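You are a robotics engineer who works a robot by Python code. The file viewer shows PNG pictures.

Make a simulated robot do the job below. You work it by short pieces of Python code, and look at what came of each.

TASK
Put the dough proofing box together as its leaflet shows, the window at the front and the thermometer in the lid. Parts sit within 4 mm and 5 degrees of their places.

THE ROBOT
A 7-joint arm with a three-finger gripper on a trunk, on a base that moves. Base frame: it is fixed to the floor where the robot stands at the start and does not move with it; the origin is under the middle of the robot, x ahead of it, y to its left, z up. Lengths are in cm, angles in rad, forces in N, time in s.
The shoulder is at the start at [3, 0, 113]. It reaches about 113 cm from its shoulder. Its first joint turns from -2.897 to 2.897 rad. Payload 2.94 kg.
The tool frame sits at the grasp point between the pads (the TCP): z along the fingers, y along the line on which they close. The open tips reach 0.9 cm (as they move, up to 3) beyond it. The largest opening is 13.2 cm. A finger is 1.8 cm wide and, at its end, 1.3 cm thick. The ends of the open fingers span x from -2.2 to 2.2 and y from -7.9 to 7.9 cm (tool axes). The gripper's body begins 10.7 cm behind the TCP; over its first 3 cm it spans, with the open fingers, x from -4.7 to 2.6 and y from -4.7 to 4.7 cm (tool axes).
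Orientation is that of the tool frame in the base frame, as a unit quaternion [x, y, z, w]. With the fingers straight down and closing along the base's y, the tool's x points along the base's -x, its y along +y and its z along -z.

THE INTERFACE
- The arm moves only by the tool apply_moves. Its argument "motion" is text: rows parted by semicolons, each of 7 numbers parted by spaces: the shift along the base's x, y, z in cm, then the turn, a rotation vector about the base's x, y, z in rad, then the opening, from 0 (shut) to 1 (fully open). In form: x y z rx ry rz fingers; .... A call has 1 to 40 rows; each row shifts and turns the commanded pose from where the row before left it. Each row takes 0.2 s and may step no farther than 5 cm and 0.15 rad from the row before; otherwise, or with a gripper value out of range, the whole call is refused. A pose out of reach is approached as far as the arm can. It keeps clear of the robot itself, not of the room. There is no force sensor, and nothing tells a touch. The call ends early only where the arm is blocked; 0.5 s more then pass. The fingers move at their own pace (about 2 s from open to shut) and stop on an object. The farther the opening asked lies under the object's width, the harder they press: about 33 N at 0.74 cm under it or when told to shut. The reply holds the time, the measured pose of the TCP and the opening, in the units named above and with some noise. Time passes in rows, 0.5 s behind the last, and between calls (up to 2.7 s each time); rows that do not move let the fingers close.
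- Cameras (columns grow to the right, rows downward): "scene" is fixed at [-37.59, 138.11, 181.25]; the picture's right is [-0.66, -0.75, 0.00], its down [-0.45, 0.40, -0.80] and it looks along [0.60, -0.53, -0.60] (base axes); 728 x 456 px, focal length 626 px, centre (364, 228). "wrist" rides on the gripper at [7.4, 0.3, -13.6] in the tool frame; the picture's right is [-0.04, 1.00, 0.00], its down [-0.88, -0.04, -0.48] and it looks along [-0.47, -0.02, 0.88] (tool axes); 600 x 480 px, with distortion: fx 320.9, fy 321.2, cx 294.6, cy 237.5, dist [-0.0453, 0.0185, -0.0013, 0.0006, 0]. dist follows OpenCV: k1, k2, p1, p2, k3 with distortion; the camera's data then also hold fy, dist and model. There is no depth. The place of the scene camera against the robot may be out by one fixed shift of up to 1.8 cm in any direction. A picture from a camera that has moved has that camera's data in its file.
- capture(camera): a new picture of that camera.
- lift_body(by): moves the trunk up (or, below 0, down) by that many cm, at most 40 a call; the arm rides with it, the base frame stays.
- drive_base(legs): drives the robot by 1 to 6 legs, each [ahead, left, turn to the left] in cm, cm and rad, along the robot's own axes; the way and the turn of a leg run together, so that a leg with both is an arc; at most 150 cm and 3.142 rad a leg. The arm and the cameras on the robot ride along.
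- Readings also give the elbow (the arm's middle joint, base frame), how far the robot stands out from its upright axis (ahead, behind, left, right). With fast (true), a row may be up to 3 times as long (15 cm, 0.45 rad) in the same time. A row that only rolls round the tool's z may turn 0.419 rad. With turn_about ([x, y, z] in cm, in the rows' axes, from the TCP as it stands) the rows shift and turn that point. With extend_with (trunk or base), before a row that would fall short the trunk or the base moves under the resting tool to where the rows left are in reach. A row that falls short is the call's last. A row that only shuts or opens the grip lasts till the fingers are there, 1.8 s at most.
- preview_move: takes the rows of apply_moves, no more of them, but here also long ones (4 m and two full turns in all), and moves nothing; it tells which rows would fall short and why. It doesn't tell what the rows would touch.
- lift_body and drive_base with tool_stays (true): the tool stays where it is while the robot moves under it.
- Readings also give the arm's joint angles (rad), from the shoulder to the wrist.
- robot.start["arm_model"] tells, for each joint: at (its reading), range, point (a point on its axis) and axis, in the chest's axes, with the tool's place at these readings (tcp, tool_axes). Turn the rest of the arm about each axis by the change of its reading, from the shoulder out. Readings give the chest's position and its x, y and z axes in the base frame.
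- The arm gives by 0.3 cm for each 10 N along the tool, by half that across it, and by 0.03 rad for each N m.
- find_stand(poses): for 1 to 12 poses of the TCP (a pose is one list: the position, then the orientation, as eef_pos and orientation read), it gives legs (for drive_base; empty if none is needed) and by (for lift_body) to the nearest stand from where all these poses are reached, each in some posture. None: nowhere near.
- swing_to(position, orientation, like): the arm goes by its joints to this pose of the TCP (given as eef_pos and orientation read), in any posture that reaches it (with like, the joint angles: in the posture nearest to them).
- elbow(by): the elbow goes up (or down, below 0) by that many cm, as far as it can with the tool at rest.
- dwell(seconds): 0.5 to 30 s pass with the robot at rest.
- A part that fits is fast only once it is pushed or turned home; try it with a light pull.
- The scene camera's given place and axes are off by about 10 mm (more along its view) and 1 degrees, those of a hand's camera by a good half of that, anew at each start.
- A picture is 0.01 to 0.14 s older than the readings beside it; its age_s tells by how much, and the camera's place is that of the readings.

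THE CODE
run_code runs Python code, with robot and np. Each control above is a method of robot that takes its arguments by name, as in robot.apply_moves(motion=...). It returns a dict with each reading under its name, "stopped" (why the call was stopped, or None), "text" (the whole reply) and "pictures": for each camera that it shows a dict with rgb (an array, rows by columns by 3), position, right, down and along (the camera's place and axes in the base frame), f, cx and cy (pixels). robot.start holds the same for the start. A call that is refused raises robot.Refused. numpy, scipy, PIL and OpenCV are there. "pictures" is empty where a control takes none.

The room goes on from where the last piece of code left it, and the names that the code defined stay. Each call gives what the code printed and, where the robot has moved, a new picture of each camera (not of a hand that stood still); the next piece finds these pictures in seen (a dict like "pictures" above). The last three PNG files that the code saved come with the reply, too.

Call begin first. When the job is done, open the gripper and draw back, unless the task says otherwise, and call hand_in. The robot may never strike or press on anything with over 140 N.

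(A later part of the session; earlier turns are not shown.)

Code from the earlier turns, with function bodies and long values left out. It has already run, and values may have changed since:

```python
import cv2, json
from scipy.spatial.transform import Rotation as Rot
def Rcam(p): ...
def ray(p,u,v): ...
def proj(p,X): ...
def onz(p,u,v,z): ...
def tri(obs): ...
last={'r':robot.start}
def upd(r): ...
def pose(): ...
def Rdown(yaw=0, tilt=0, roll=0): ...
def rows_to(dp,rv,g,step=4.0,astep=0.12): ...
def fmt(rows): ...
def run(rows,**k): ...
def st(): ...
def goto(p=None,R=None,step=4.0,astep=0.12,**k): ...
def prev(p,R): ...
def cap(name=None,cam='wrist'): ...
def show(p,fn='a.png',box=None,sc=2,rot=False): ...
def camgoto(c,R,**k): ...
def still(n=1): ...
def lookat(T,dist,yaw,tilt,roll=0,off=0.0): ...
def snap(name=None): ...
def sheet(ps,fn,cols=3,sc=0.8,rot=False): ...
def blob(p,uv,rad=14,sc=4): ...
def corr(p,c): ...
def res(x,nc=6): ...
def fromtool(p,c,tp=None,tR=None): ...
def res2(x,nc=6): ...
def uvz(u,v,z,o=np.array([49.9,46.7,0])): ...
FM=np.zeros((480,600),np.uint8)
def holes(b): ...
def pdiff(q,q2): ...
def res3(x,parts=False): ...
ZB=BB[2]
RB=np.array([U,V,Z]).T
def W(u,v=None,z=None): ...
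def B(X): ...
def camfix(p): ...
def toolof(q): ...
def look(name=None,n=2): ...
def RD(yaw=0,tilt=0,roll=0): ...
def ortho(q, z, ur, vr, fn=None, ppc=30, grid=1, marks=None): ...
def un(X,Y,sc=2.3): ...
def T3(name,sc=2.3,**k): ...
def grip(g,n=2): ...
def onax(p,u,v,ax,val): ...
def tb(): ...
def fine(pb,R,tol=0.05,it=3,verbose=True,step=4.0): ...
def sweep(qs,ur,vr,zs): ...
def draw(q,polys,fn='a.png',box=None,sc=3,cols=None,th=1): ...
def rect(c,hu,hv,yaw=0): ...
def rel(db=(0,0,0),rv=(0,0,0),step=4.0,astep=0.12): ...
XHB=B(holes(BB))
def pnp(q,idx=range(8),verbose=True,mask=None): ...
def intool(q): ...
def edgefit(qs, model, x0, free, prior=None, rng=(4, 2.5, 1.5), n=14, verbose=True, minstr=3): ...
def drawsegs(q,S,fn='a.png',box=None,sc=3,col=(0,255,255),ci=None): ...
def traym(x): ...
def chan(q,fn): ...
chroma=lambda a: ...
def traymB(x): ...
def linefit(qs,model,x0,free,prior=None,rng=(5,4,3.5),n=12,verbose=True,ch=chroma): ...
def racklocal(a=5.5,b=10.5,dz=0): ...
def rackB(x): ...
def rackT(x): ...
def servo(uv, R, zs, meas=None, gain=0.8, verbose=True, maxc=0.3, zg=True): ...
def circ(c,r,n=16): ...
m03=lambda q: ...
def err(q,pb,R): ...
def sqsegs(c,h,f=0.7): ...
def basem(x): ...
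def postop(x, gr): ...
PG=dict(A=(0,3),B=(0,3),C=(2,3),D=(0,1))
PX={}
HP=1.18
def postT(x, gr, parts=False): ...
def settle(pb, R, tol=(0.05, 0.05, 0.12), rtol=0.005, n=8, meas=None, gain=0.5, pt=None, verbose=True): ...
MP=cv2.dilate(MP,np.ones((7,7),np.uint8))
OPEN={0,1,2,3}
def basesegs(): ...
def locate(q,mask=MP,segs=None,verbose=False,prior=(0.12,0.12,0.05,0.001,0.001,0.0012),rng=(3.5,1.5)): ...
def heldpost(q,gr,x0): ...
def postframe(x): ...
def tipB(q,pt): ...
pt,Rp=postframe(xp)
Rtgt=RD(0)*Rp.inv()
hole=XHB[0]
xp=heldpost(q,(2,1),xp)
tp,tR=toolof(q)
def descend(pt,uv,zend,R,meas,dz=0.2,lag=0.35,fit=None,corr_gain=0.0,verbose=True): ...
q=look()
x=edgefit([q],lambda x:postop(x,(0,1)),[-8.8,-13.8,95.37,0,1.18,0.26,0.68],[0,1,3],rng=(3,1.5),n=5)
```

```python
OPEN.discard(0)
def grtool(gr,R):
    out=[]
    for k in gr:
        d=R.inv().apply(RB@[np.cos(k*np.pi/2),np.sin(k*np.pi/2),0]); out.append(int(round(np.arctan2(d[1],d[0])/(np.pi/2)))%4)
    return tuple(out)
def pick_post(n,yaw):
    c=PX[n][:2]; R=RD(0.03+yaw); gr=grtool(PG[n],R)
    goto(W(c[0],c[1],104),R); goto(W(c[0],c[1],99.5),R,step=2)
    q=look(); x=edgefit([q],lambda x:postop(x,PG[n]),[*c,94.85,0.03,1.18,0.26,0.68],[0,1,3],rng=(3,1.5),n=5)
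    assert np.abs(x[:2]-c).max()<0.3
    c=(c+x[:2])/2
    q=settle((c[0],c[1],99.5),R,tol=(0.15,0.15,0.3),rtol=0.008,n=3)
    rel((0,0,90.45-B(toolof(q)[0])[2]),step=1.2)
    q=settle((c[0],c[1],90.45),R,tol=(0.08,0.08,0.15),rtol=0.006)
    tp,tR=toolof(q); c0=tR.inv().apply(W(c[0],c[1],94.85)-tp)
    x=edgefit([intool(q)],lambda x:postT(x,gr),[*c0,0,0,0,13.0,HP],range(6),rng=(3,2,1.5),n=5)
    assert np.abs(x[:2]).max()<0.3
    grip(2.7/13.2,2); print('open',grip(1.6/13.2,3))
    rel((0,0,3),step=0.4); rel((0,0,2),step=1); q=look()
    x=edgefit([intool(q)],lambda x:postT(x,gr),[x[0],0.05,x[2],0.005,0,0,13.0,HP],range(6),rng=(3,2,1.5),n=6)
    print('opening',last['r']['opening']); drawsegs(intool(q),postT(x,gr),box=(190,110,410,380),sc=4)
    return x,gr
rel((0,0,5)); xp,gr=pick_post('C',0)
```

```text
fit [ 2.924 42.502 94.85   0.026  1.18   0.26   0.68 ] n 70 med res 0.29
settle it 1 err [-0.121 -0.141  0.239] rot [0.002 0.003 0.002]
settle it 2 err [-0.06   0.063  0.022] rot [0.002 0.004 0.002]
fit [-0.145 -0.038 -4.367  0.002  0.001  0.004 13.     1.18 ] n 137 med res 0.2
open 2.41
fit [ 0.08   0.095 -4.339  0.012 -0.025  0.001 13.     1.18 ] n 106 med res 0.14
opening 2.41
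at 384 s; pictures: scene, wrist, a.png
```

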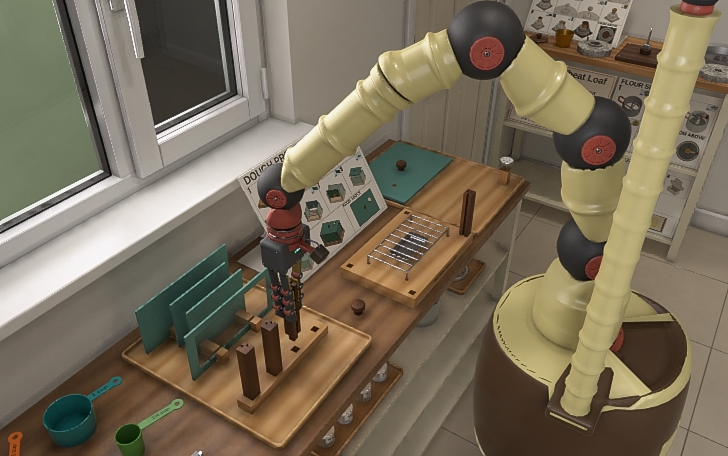

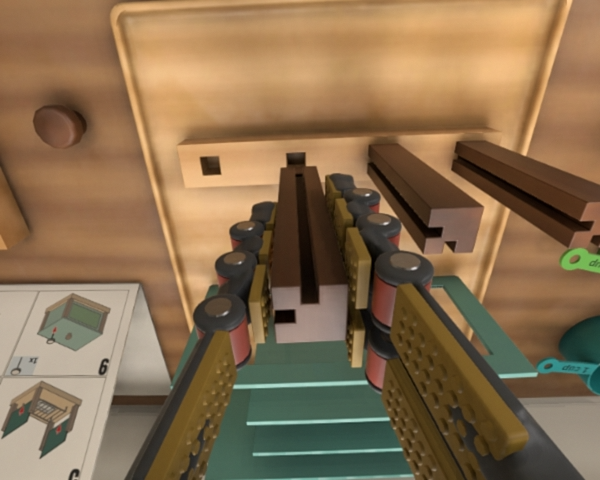

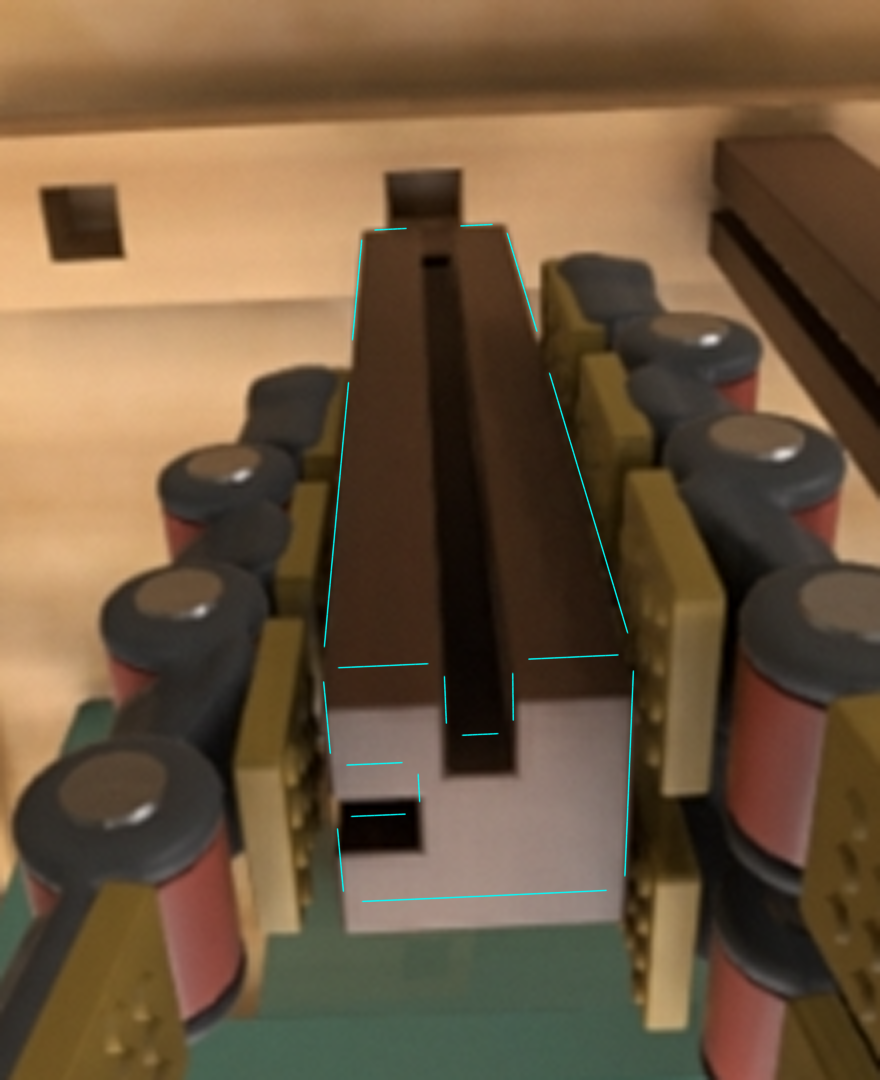

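```python
def fitpost(q,gr,x0,offs=(-0.36,-0.24,-0.12,0,0.12,0.24,0.36)):
    best=None
    for o in offs:
        xi=np.array(x0,float); xi[0]+=o
        x=edgefit([intool(q)],lambda x:postT(x,gr),xi,range(6),prior=[0.5,0.3,0.2,0.03,0.03,0.03],rng=(3,2,1.5),n=5,verbose=False,minstr=5)
        ks,_,e,_=edgefit.last; sc=(np.abs(e)<0.6).sum()
        if best is None or sc>best[0]: best=(sc,x)
    print('post in hand',best[1][:6],'inliers',best[0]); return best[1]
q=look(); xp=fitpost(q,gr,[-0.1,0.05,-4.4,0.005,0,0,13,HP]); drawsegs(intool(q),postT(xp,gr),box=(190,110,410,380),sc=4);
```

```text
post in hand [-0.243  0.09  -4.416  0.011  0.003 -0.002] inliers 96
at 384 s; pictures: scene, wrist, a.png
```

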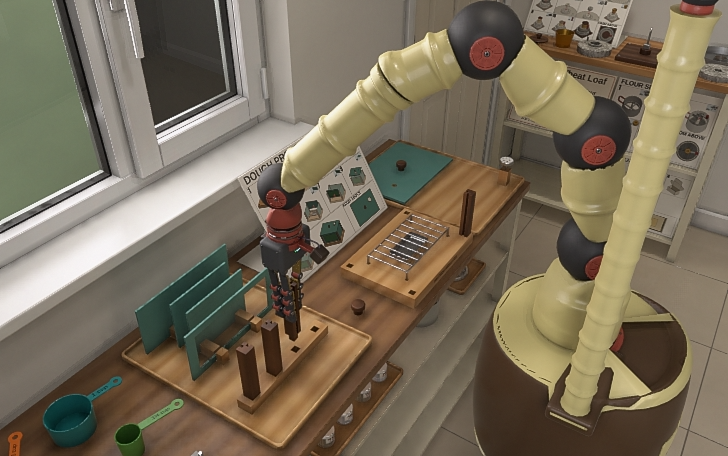

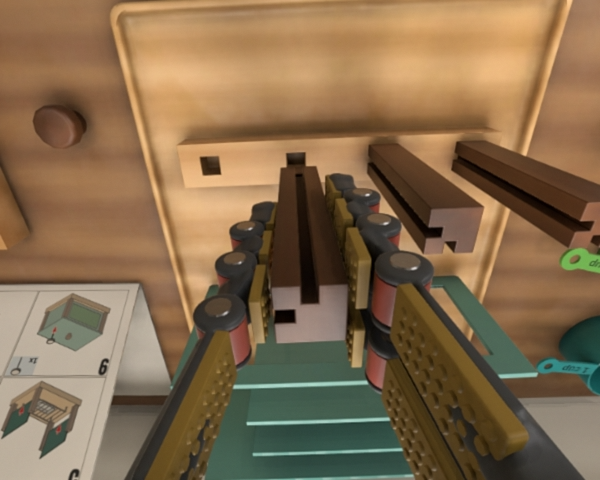

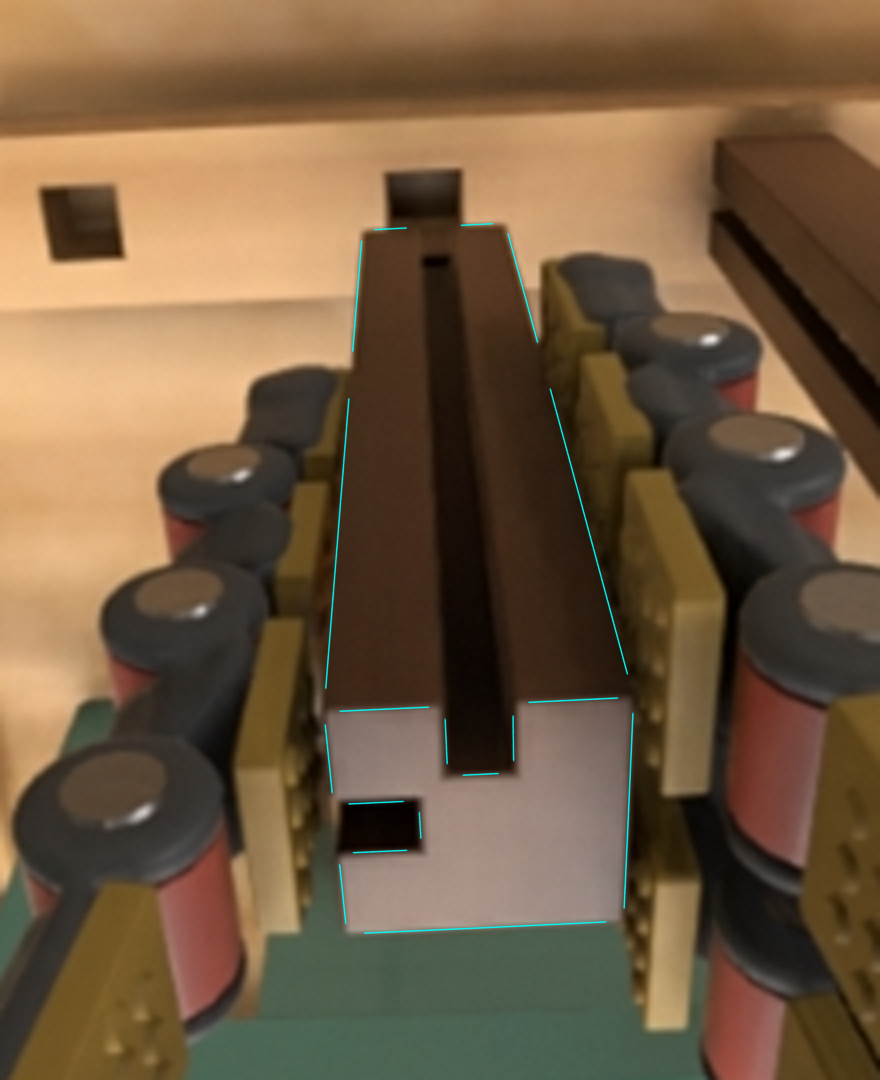

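```python
def over_socket(j,yaw,xp,gr):
    hole=XHB[j]; pt,Rp=postframe(xp); Rt=RD(yaw)*Rp.inv()
    goto(W(hole[0],hole[1],ZB+7)-Rt.apply(pt),Rt,step=2.5)
    q=locate(look(),verbose=True); xp=heldpost(q,gr,xp); pt,Rp=postframe(xp); Rt=RD(yaw)*Rp.inv(); print('tip in tool',pt)
    X=tipB(q,pt); rel(np.array([hole[0],hole[1],ZB+1.5])-X,step=1.5)
    q=settle((hole[0],hole[1],ZB+1.5),Rt,tol=(0.1,0.1,0.4),meas=locate,pt=pt,n=3)
    rel((0,0,ZB+0.45-tipB(q,pt)[2]),step=0.4)
    q=settle((hole[0],hole[1],ZB+0.4),Rt,tol=(0.04,0.04,0.2),rtol=0.007,meas=locate,pt=pt,n=10); print(q['dx'])
    tp,tR=toolof(q)
    draw(q,[B(np.array(s_[:2])) for s_ in basesegs()]+[B(tp+tR.apply(np.array(s_[:2]))) for s_ in postT(xp,gr)],box=(230,110,370,210),sc=8)
    return xp,pt,Rt,hole
rel((0,0,13),step=3); goto(W(4,25,108),RD(0)); goto(W(8.8,13.8,106),RD(0))
xp,pt,Rtgt,hole=over_socket(2,0,xp,gr)
q,lg=descend(pt,hole[:2],ZB-2.4,Rtgt,locate,corr_gain=0.3)
```

```text
fit [-0.009  0.067 -0.021  0.     0.    -0.   ] n 79 med res 0.1
tip in tool [-0.211 -0.077 10.613]
settle it 3 err [-0.001 -0.01   0.055] rot [-0.001 -0.003  0.001]
settle it 4 err [ 0.021 -0.028  0.024] rot [-0.002  0.002  0.001]
[-0.027  0.012 -0.001 -0.     0.    -0.   ]
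cmd 0.23 tip [ 0.023 -0.024  0.303] rot [0.    0.001 0.002] 
cmd 0.03 tip [-0.048  0.063  0.212] rot [0.    0.002 0.002] 
cmd -0.17 tip [ 0.006 -0.082 -0.082] rot [0.    0.001 0.001] 
cmd -0.37 tip [ 0.023 -0.071 -0.23 ] rot [-0.     0.001  0.001] 
cmd -0.57 tip [-0.007 -0.001 -0.402] rot [-0.001 -0.     0.001] 
cmd -0.77 tip [-0.024 -0.003 -0.595] rot [-0.002  0.002  0.001] 
cmd -0.97 tip [ 0.018 -0.015 -0.948] rot [-0.     0.001  0.001] 
cmd -1.17 tip [-0.006 -0.009 -1.062] rot [-0.     0.     0.001] 
cmd -1.37 tip [-0.033  0.006 -1.175] rot [-0.003 -0.001  0.002] 
cmd -1.57 tip [ 0.038  0.008 -1.53 ] rot [-0.     0.     0.001] 
cmd -1.77 tip [ 0.005 -0.044 -1.693] rot [ 0.001 -0.003  0.002] 
cmd -1.97 tip [ 0.007 -0.04  -1.997] rot [-0.    -0.001  0.002] 
cmd -2.17 tip [ 0.008 -0.004 -2.09 ] rot [-0.002 -0.004  0.003] 
cmd -2.37 tip [ 0.027 -0.015 -2.109] rot [-0.004  0.001  0.001] 
cmd -2.40 tip [ 0.027 -0.013 -2.111] rot [-0.004  0.001  0.001]
at 416 s; pictures: scene, wrist, a.png
```

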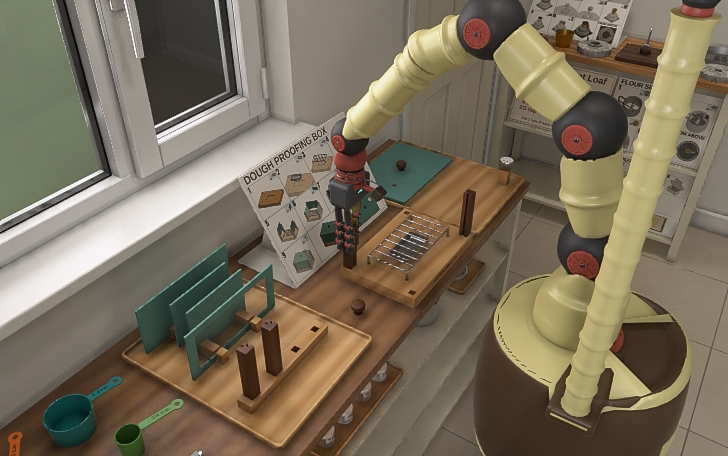

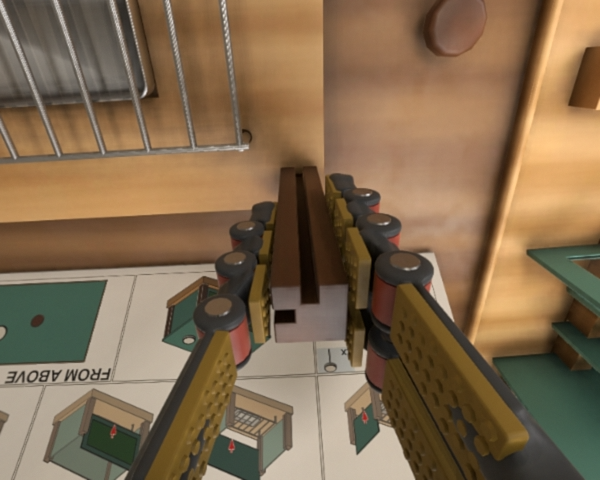

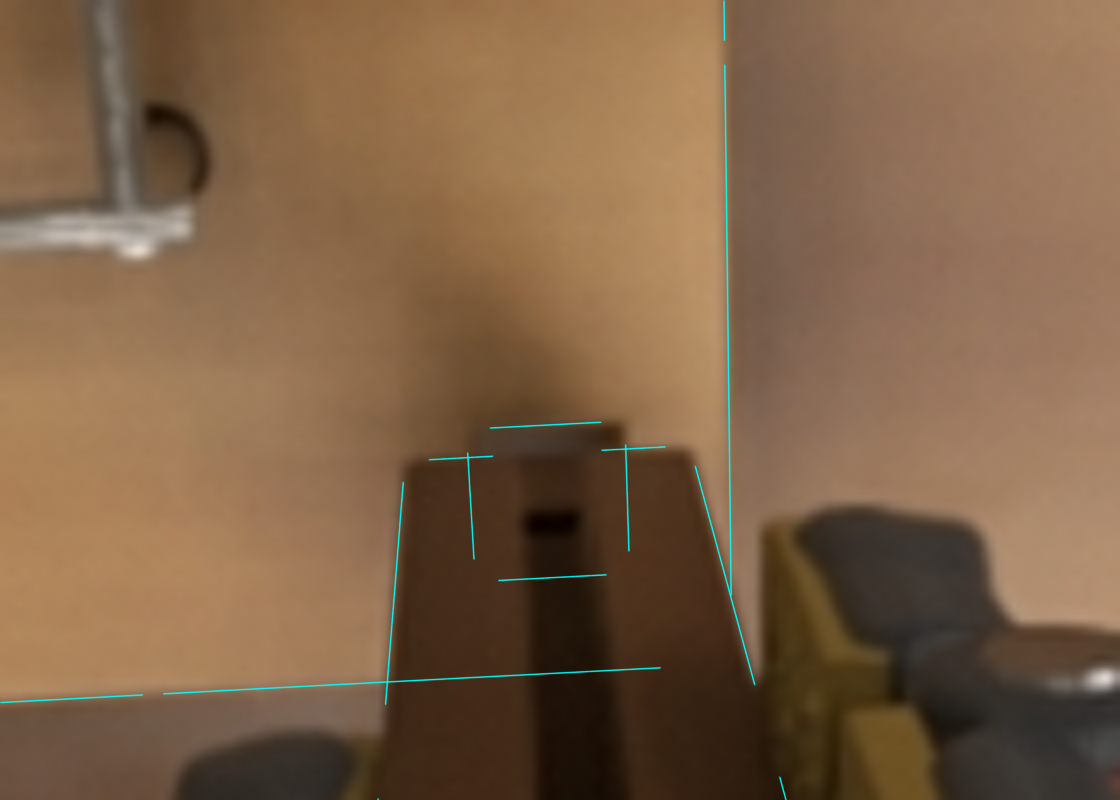

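```python
def finish_post(j,lg,pt,hole,grB):
    extra=0.8-lg
    rel((0,0,-extra),step=0.2); q=locate(look(n=1)); print('pressed',tipB(q,pt)-hole)
    rel((0,0,0.75),step=0.3); q=locate(look()); print('eased',tipB(q,pt)-hole)
    grip(4.4/13.2,3); rel((0,0,9),step=1.5); OPEN.discard(j)
    q=look(); x=edgefit([q],lambda x:postop(x,grB),[hole[0],hole[1],95.37,0,1.18,0.26,0.68],[0,1,3],rng=(3,1.5),n=5)
    drawsegs(q,postop(x,grB)+basesegs(),'b.png',box=(200,100,400,300),sc=4); rel((0,0,5))
finish_post(2,lg,pt,hole,(2,3))
def pick_post(n,yaw):
    c=PX[n][:2]; R=RD(0.03+yaw); gr=grtool(PG[n],R)
    goto(W(c[0],c[1],105),R); goto(W(c[0],c[1],99.5),R,step=2)
    q=look(); x=edgefit([q],lambda x:postop(x,PG[n]),[*c,94.85,0.03,1.18,0.26,0.68],[0,1,3],rng=(3,1.5),n=5)
    assert np.abs(x[:2]-c).max()<0.3
    c=(c+x[:2])/2
    q=settle((c[0],c[1],99.5),R,tol=(0.15,0.15,0.3),rtol=0.008,n=3)
    rel((0,0,90.45-B(toolof(q)[0])[2]),step=1.2)
    q=settle((c[0],c[1],90.45),R,tol=(0.08,0.08,0.15),rtol=0.006)
    tp,tR=toolof(q); c0=tR.inv().apply(W(c[0],c[1],94.85)-tp)
    x=fitpost(q,gr,[*c0,0,0,0,13.0,HP],offs=(-0.15,0,0.15))
    assert np.abs(x[:2]).max()<0.3
    grip(2.7/13.2,2); print('open',grip(1.6/13.2,3))
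    rel((0,0,3),step=0.4); rel((0,0,2),step=1); q=look()
    x=fitpost(q,gr,[x[0],0.07,x[2],0.008,0,0,13.0,HP])
    print('opening',last['r']['opening']); drawsegs(intool(q),postT(x,gr),box=(190,110,410,380),sc=4)
    return x,gr
xp,gr=pick_post('B',-np.pi/2)
```

```text
pressed [ 0.03  -0.018 -2.063]
eased [ 0.043  0.    -2.077]
fit [ 8.85  13.928 95.37  -0.007  1.18   0.26   0.68 ] n 70 med res 0.35
fit [ 2.655 49.452 94.85   0.034  1.18   0.26   0.68 ] n 61 med res 0.12
settle it 2 err [-0.063 -0.046 -0.067] rot [ 0.003 -0.002 -0.003]
settle it 1 err [ 0.021 -0.012 -0.072] rot [ 0.003 -0.    -0.003]
post in hand [ 0.004  0.006 -4.505  0.001 -0.006 -0.002] inliers 136
open 2.4
post in hand [ 0.01  -0.009 -4.532 -0.002 -0.007  0.007] inliers 111
opening 2.4
at 439 s; pictures: scene, wrist, b.png, a.png
```

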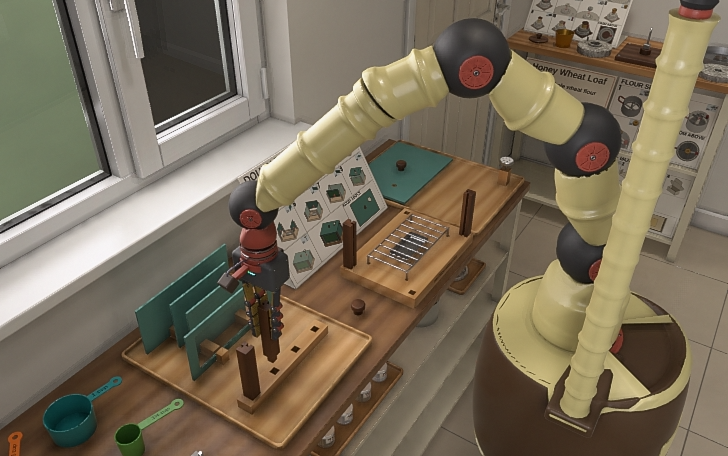

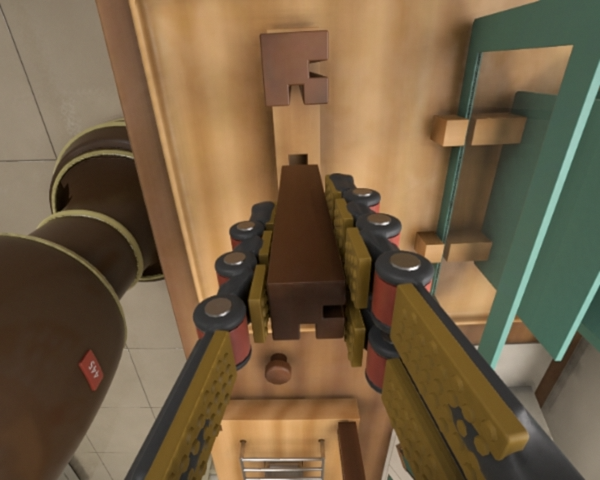

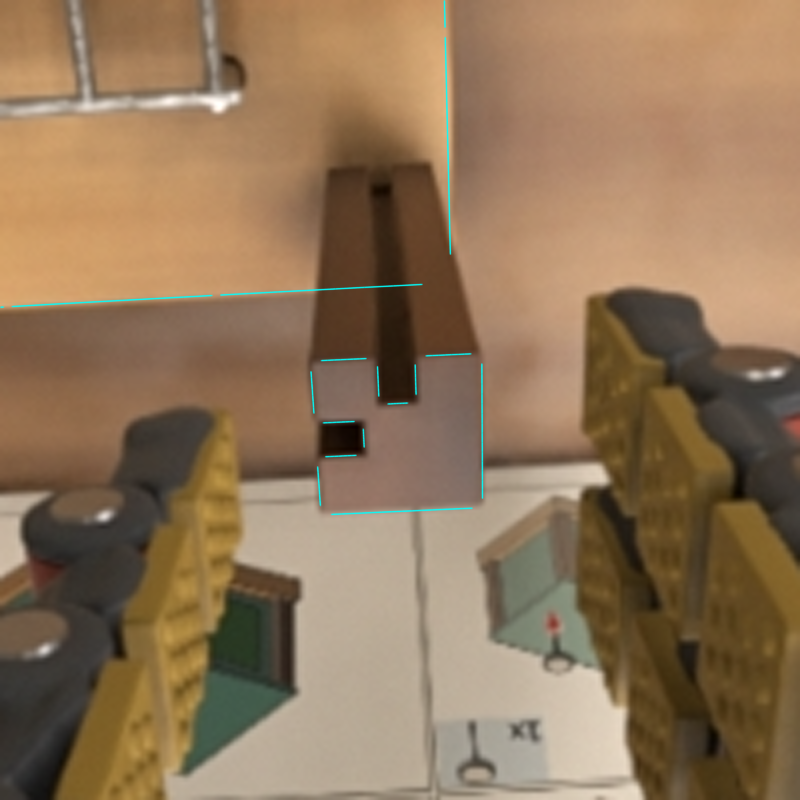

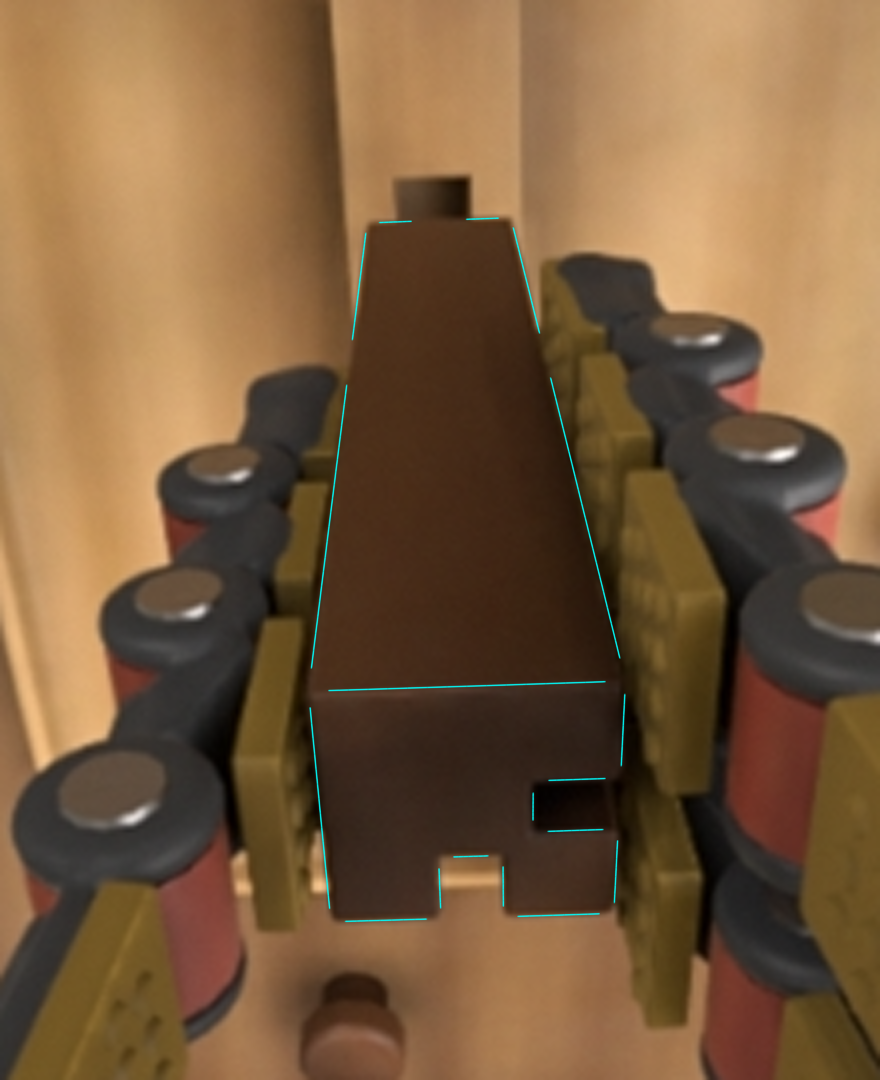

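```python
rel((0,0,14),step=3); goto(W(0,25,110),RD(0)); goto(W(2,-5,110),RD(np.pi/2)); goto(W(8.8,-13.8,108),RD(np.pi/2))
xp,pt,Rtgt,hole=over_socket(3,np.pi/2,xp,gr)
q,lg=descend(pt,hole[:2],ZB-2.4,Rtgt,locate,corr_gain=0.3)
```

```text
fit [ 0.049 -0.02   0.002 -0.    -0.    -0.   ] n 64 med res 0.1
tip in tool [-0.102  0.05  10.557]
settle it 3 err [ 0.002 -0.015  0.066] rot [-0.003 -0.002  0.001]
settle it 6 err [-0.03  -0.032 -0.065] rot [-0.003 -0.002  0.   ]
[-0.003  0.035  0.    -0.    -0.    -0.001]
cmd 0.14 tip [0.075 0.088 0.284] rot [-0.003 -0.003  0.   ] 
cmd -0.06 tip [0.048 0.007 0.016] rot [-0.003 -0.004 -0.   ] 
cmd -0.26 tip [-0.003  0.023 -0.221] rot [-0.003 -0.003  0.001] 
cmd -0.46 tip [-0.043  0.055 -0.55 ] rot [0.003 0.003 0.001] 
cmd -0.66 tip [ 0.01   0.039 -0.608] rot [0.003 0.004 0.   ] 
cmd -0.86 tip [-0.032  0.022 -0.764] rot [ 0.003 -0.004  0.001] 
cmd -1.06 tip [-0.    -0.017 -0.921] rot [ 0.006 -0.001  0.   ] 
cmd -1.26 tip [-0.005 -0.027 -1.052] rot [ 0.003 -0.005  0.   ] 
cmd -1.46 tip [-0.037 -0.014 -1.352] rot [0.005 0.001 0.   ] 
cmd -1.66 tip [-0.037  0.004 -1.532] rot [ 0.007 -0.002  0.001] 
cmd -1.86 tip [-0.061  0.02  -1.763] rot [0.003 0.    0.   ] 
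cmd -2.06 tip [ 0.008 -0.002 -1.894] rot [ 0.005 -0.002 -0.   ] 
cmd -2.26 tip [ 0.028 -0.021 -1.944] rot [ 0.006 -0.001 -0.   ] 
cmd -2.40 tip [ 0.001 -0.024 -1.987] rot [ 0.004 -0.002 -0.   ] 
lagging
at 477 s; pictures: scene, wrist, a.png
```

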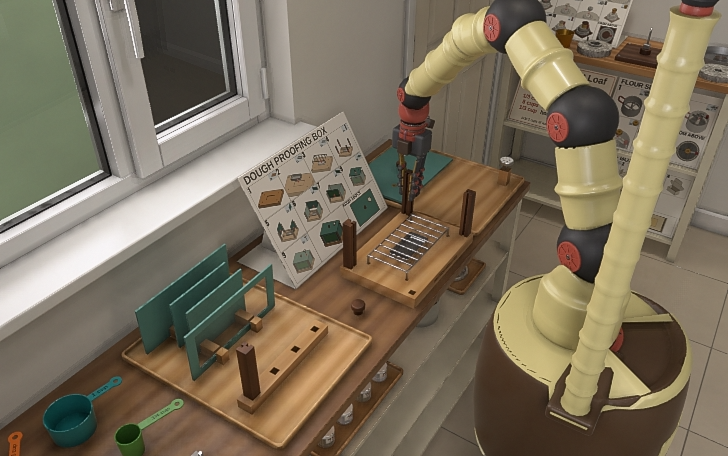

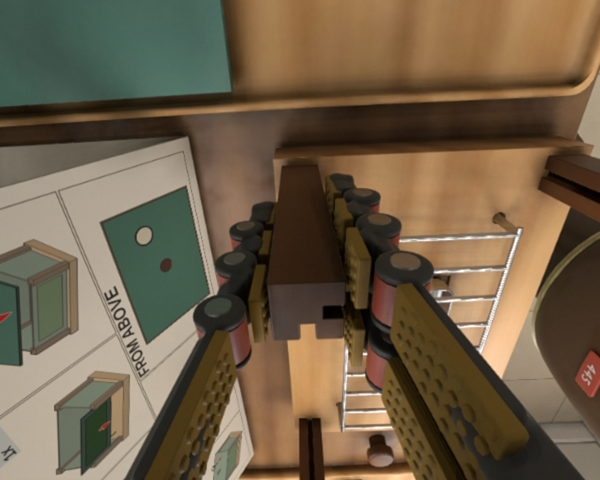

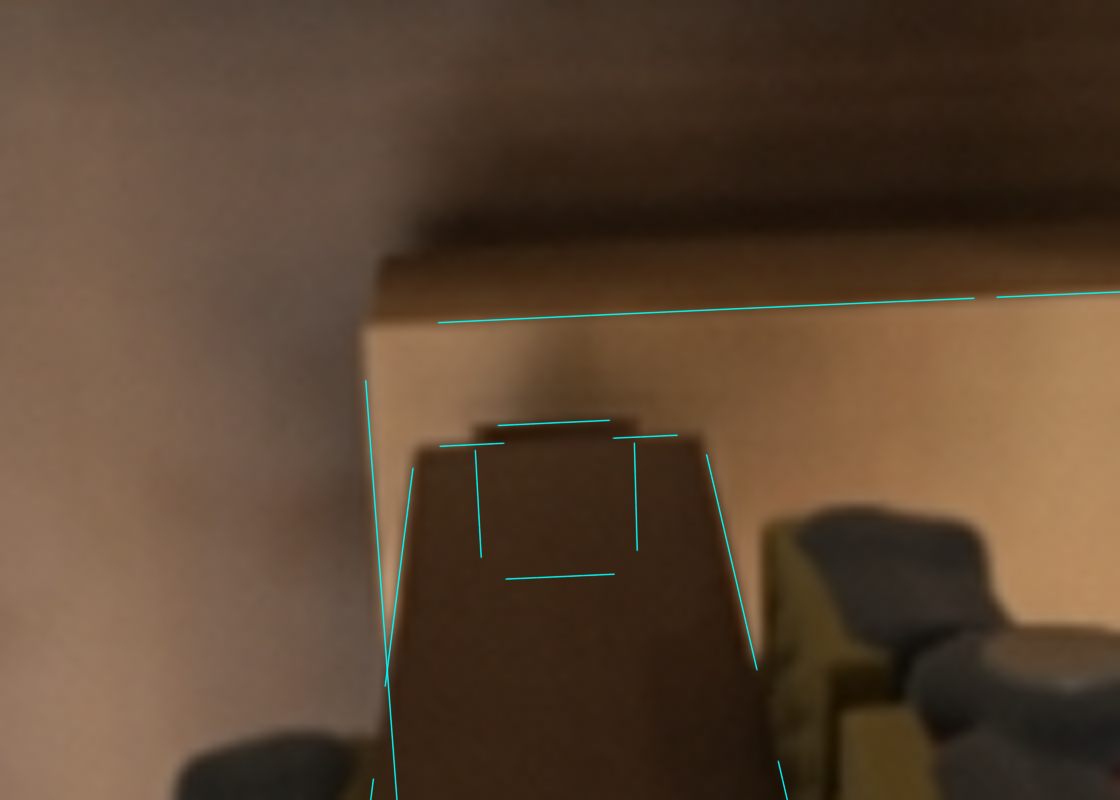

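```python
finish_post(3,lg,pt,hole,(1,2))
goto(W(0,15,107),RD(0)); xp,gr=pick_post('A',0)
```

```text
pressed [-0.    -0.035 -1.962]
eased [-0.082  0.054 -1.873]
fit [  8.762 -13.768  95.37   -0.011   1.18    0.26    0.68 ] n 70 med res 0.24
fit [ 2.471 56.535 94.85   0.034  1.18   0.26   0.68 ] n 70 med res 0.4
settle it 0 err [ 0.077  0.105 -0.151] rot [0.002 0.004 0.004]
settle it 4 err [ 0.038  0.012 -0.001] rot [ 0.002  0.001 -0.004]
post in hand [-0.062  0.009 -4.369  0.004  0.003 -0.014] inliers 121
open 2.37
post in hand [-0.148  0.091 -4.432  0.011  0.002 -0.007] inliers 107
opening 2.37
at 507 s; pictures: scene, wrist, b.png, a.png
```

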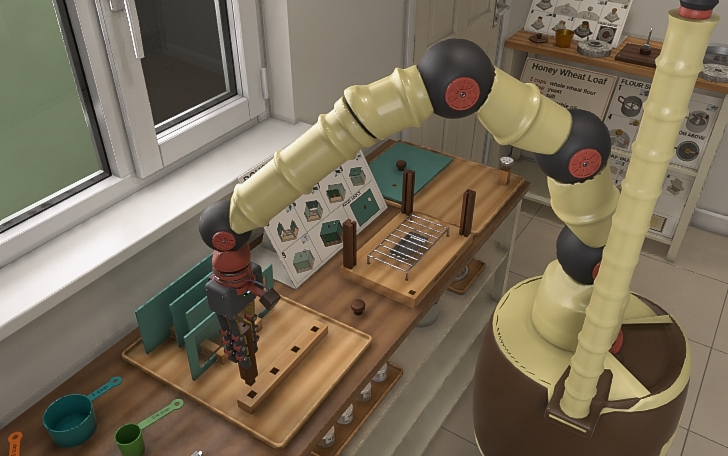

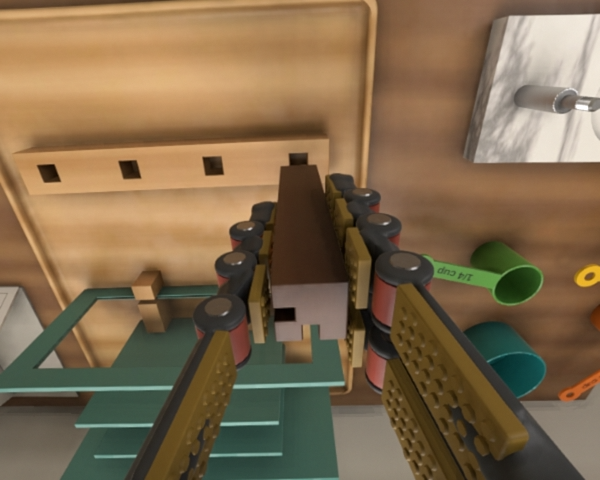

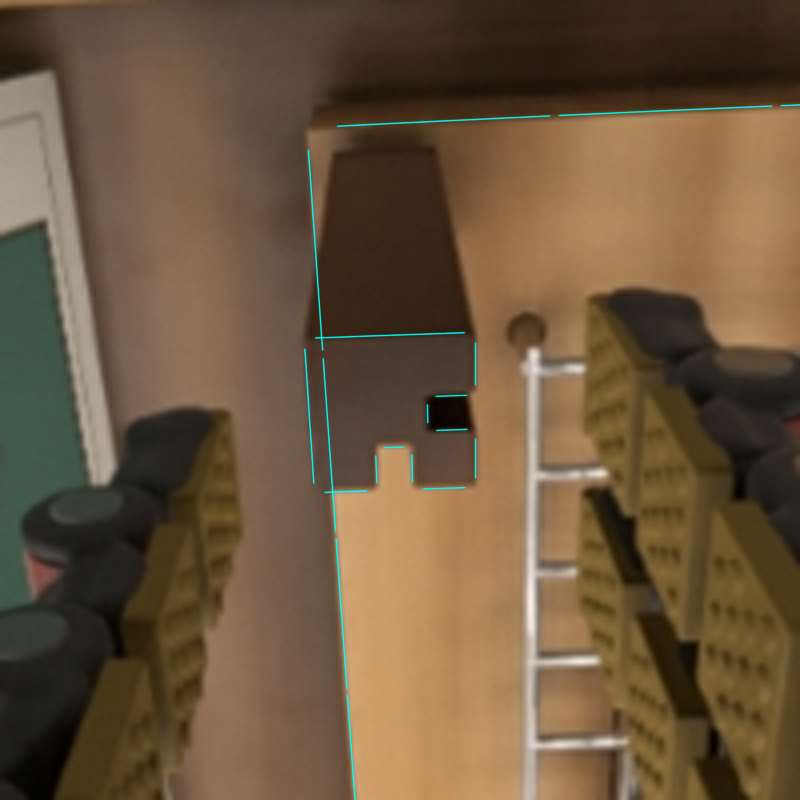

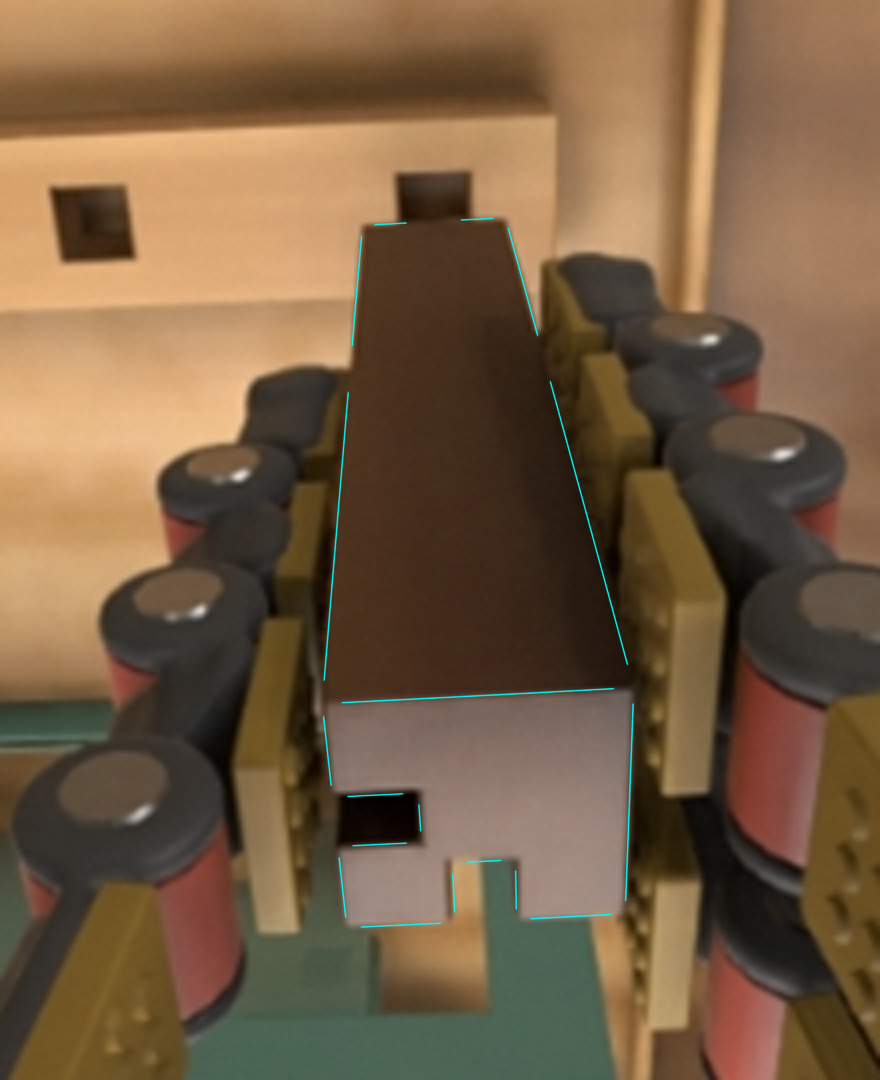

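```python
rel((0,0,8),step=3); goto(W(-7,30,104),RD(0)); goto(W(-8.8,13.8,103),RD(0))
xp,pt,Rtgt,hole=over_socket(1,0,xp,gr)
q,lg=descend(pt,hole[:2],ZB-2.4,Rtgt,locate,corr_gain=0.3)
```

```text
fit [ 0.061  0.008 -0.088  0.     0.    -0.   ] n 81 med res 0.1
tip in tool [-0.121 -0.069 10.529]
settle it 3 err [ 0.005 -0.121  0.042] rot [0.001 0.001 0.   ]
settle it 1 err [ 0.011 -0.003  0.014] rot [0.002 0.    0.   ]
[ 0.078 -0.009 -0.005  0.    -0.    -0.   ]
cmd 0.21 tip [-0.068 -0.045  0.211] rot [0.001 0.001 0.   ] 
cmd 0.01 tip [-0.028 -0.03   0.026] rot [ 0.     0.001 -0.   ] 
cmd -0.19 tip [ 0.051  0.053 -0.084] rot [ 0.002  0.001 -0.   ] 
cmd -0.39 tip [ 0.031 -0.108 -0.313] rot [0.002 0.001 0.001] 
cmd -0.59 tip [-0.012  0.203 -0.467] rot [0.004 0.001 0.   ] 
cmd -0.79 tip [-0.001 -0.03  -0.658] rot [ 0.001 -0.001 -0.001] 
cmd -0.99 tip [-0.019 -0.043 -0.871] rot [ 0.003 -0.002  0.   ] 
cmd -1.19 tip [-0.018 -0.071 -1.122] rot [ 0.004 -0.003  0.   ] 
cmd -1.39 tip [-0.016 -0.084 -1.406] rot [0.002 0.    0.001] 
cmd -1.59 tip [-0.03  -0.036 -1.59 ] rot [0.001 0.002 0.001] 
cmd -1.79 tip [-0.007  0.009 -1.703] rot [0.002 0.002 0.001] 
cmd -1.99 tip [-0.029 -0.009 -1.943] rot [0.001 0.001 0.001] 
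cmd -2.19 tip [-0.033  0.052 -2.006] rot [0.001 0.002 0.001] 
cmd -2.39 tip [-0.03   0.042 -1.994] rot [-0.     0.003 -0.   ] 
lagging
at 533 s; pictures: scene, wrist, a.png
```

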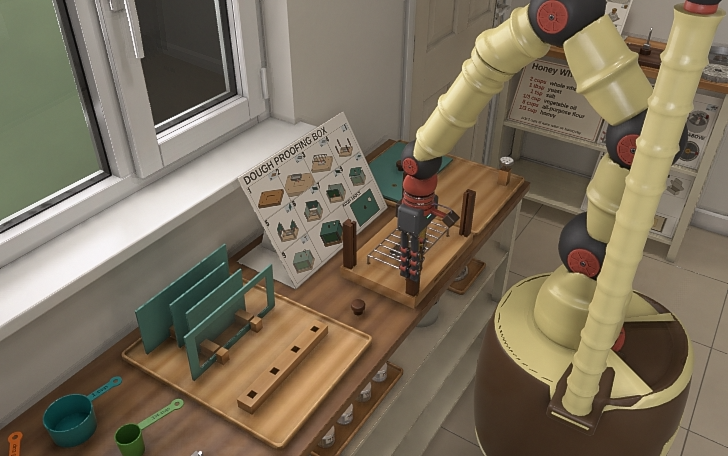

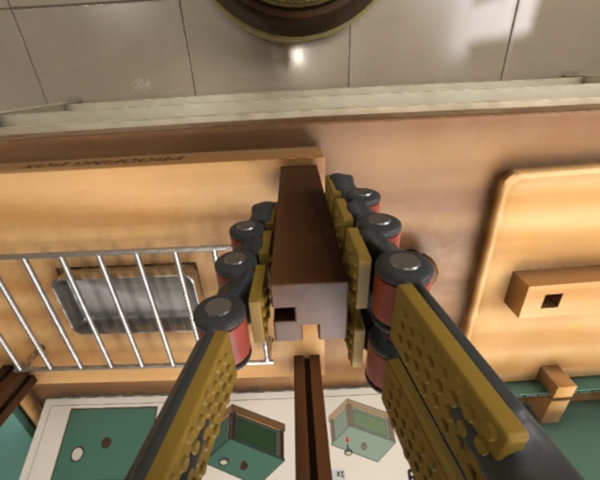

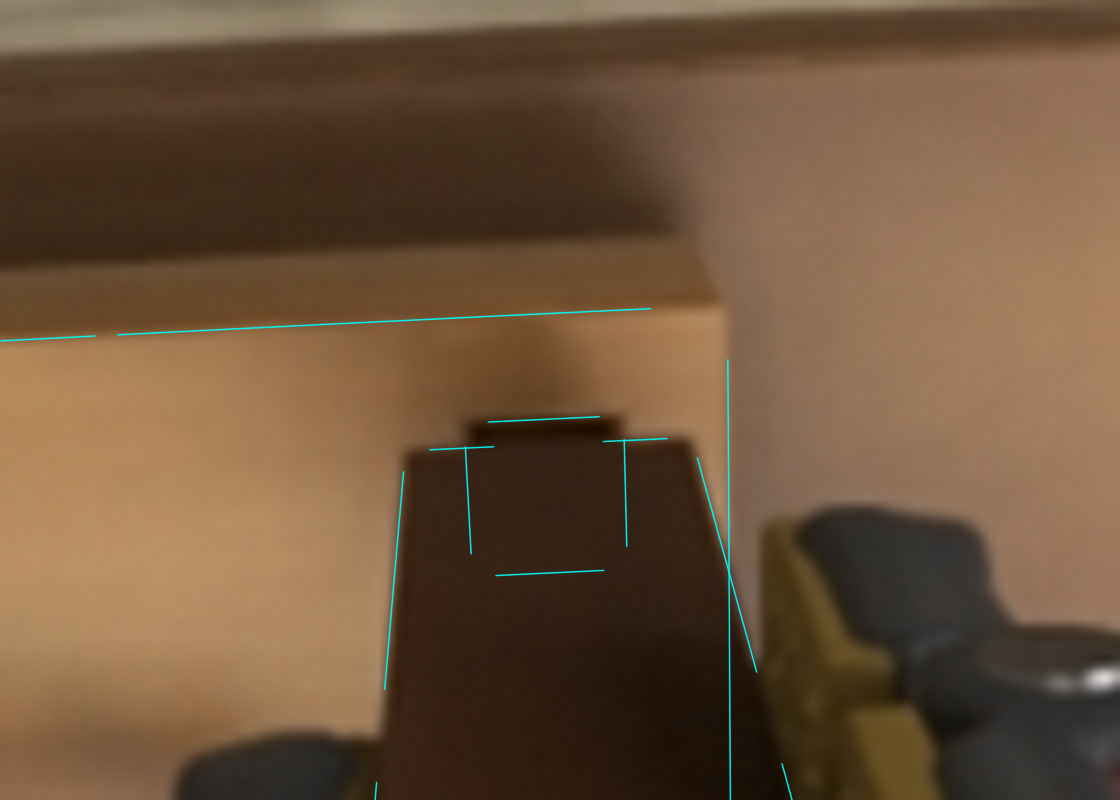

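```python
finish_post(1,lg,pt,hole,(0,3)); grip(1.0)
QV=[]
for pb,R in [((-3,0,106),RD(0,-0.4)),((2,0,108),RD(0,-0.45)),((-10,0,108),RD(0,-0.1)),((0,-3,108),RD(np.pi/2,-0.3)),((-2,0,108),RD(0,-0.3)),((0,3,108),RD(-np.pi/2,-0.3))]:
    goto(W(pb),R); QV.append(dict(locate(look(),mask=FM,verbose=True),mask=FM))
GRB={0:(0,1),1:(0,3),2:(2,3),3:(1,2)}; PT={}
for j in range(4):
    PT[j]=edgefit(QV,lambda x:postop(x,GRB[j]),[*XHB[j][:2],95.37,0,1.18,0.26,0.68],range(7),rng=(2.5,1.5),n=5)
drawsegs(QV[1],sum([postop(PT[j],GRB[j]) for j in range(4)],[])+basesegs(),sc=2.6);
```

```text
pressed [-0.008 -0.032 -2.038]
eased [ 0.054  0.052 -1.99 ]
fit [-8.706 13.861 95.37  -0.003  1.18   0.26   0.68 ] n 70 med res 0.37
fit [ 0.013 -0.026 -0.018 -0.    -0.     0.   ] n 97 med res 0.08
fit [ 0.039  0.061  0.006  0.    -0.     0.   ] n 101 med res 0.1
fit [ 0.06  -0.064  0.015 -0.    -0.001 -0.001] n 101 med res 0.08
fit [-0.016  0.083 -0.04   0.     0.    -0.   ] n 102 med res 0.05
fit [-0.017  0.035 -0.036  0.     0.    -0.001] n 103 med res 0.09
fit [-0.088  0.014 -0.002 -0.     0.    -0.   ] n 100 med res 0.1
fit [ -8.785 -13.745  95.35   -0.002   1.199   0.264   0.707] n 395 med res 0.19
fit [-8.762 13.828 95.352  0.002  1.185  0.257  0.686] n 348 med res 0.18
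fit [ 8.8   13.846 95.343  0.005  1.18   0.259  0.679] n 297 med res 0.18
fit [  8.774 -13.769  95.364  -0.011   1.19    0.261   0.702] n 383 med res 0.17
at 563 s; pictures: scene, wrist, b.png, a.png
```

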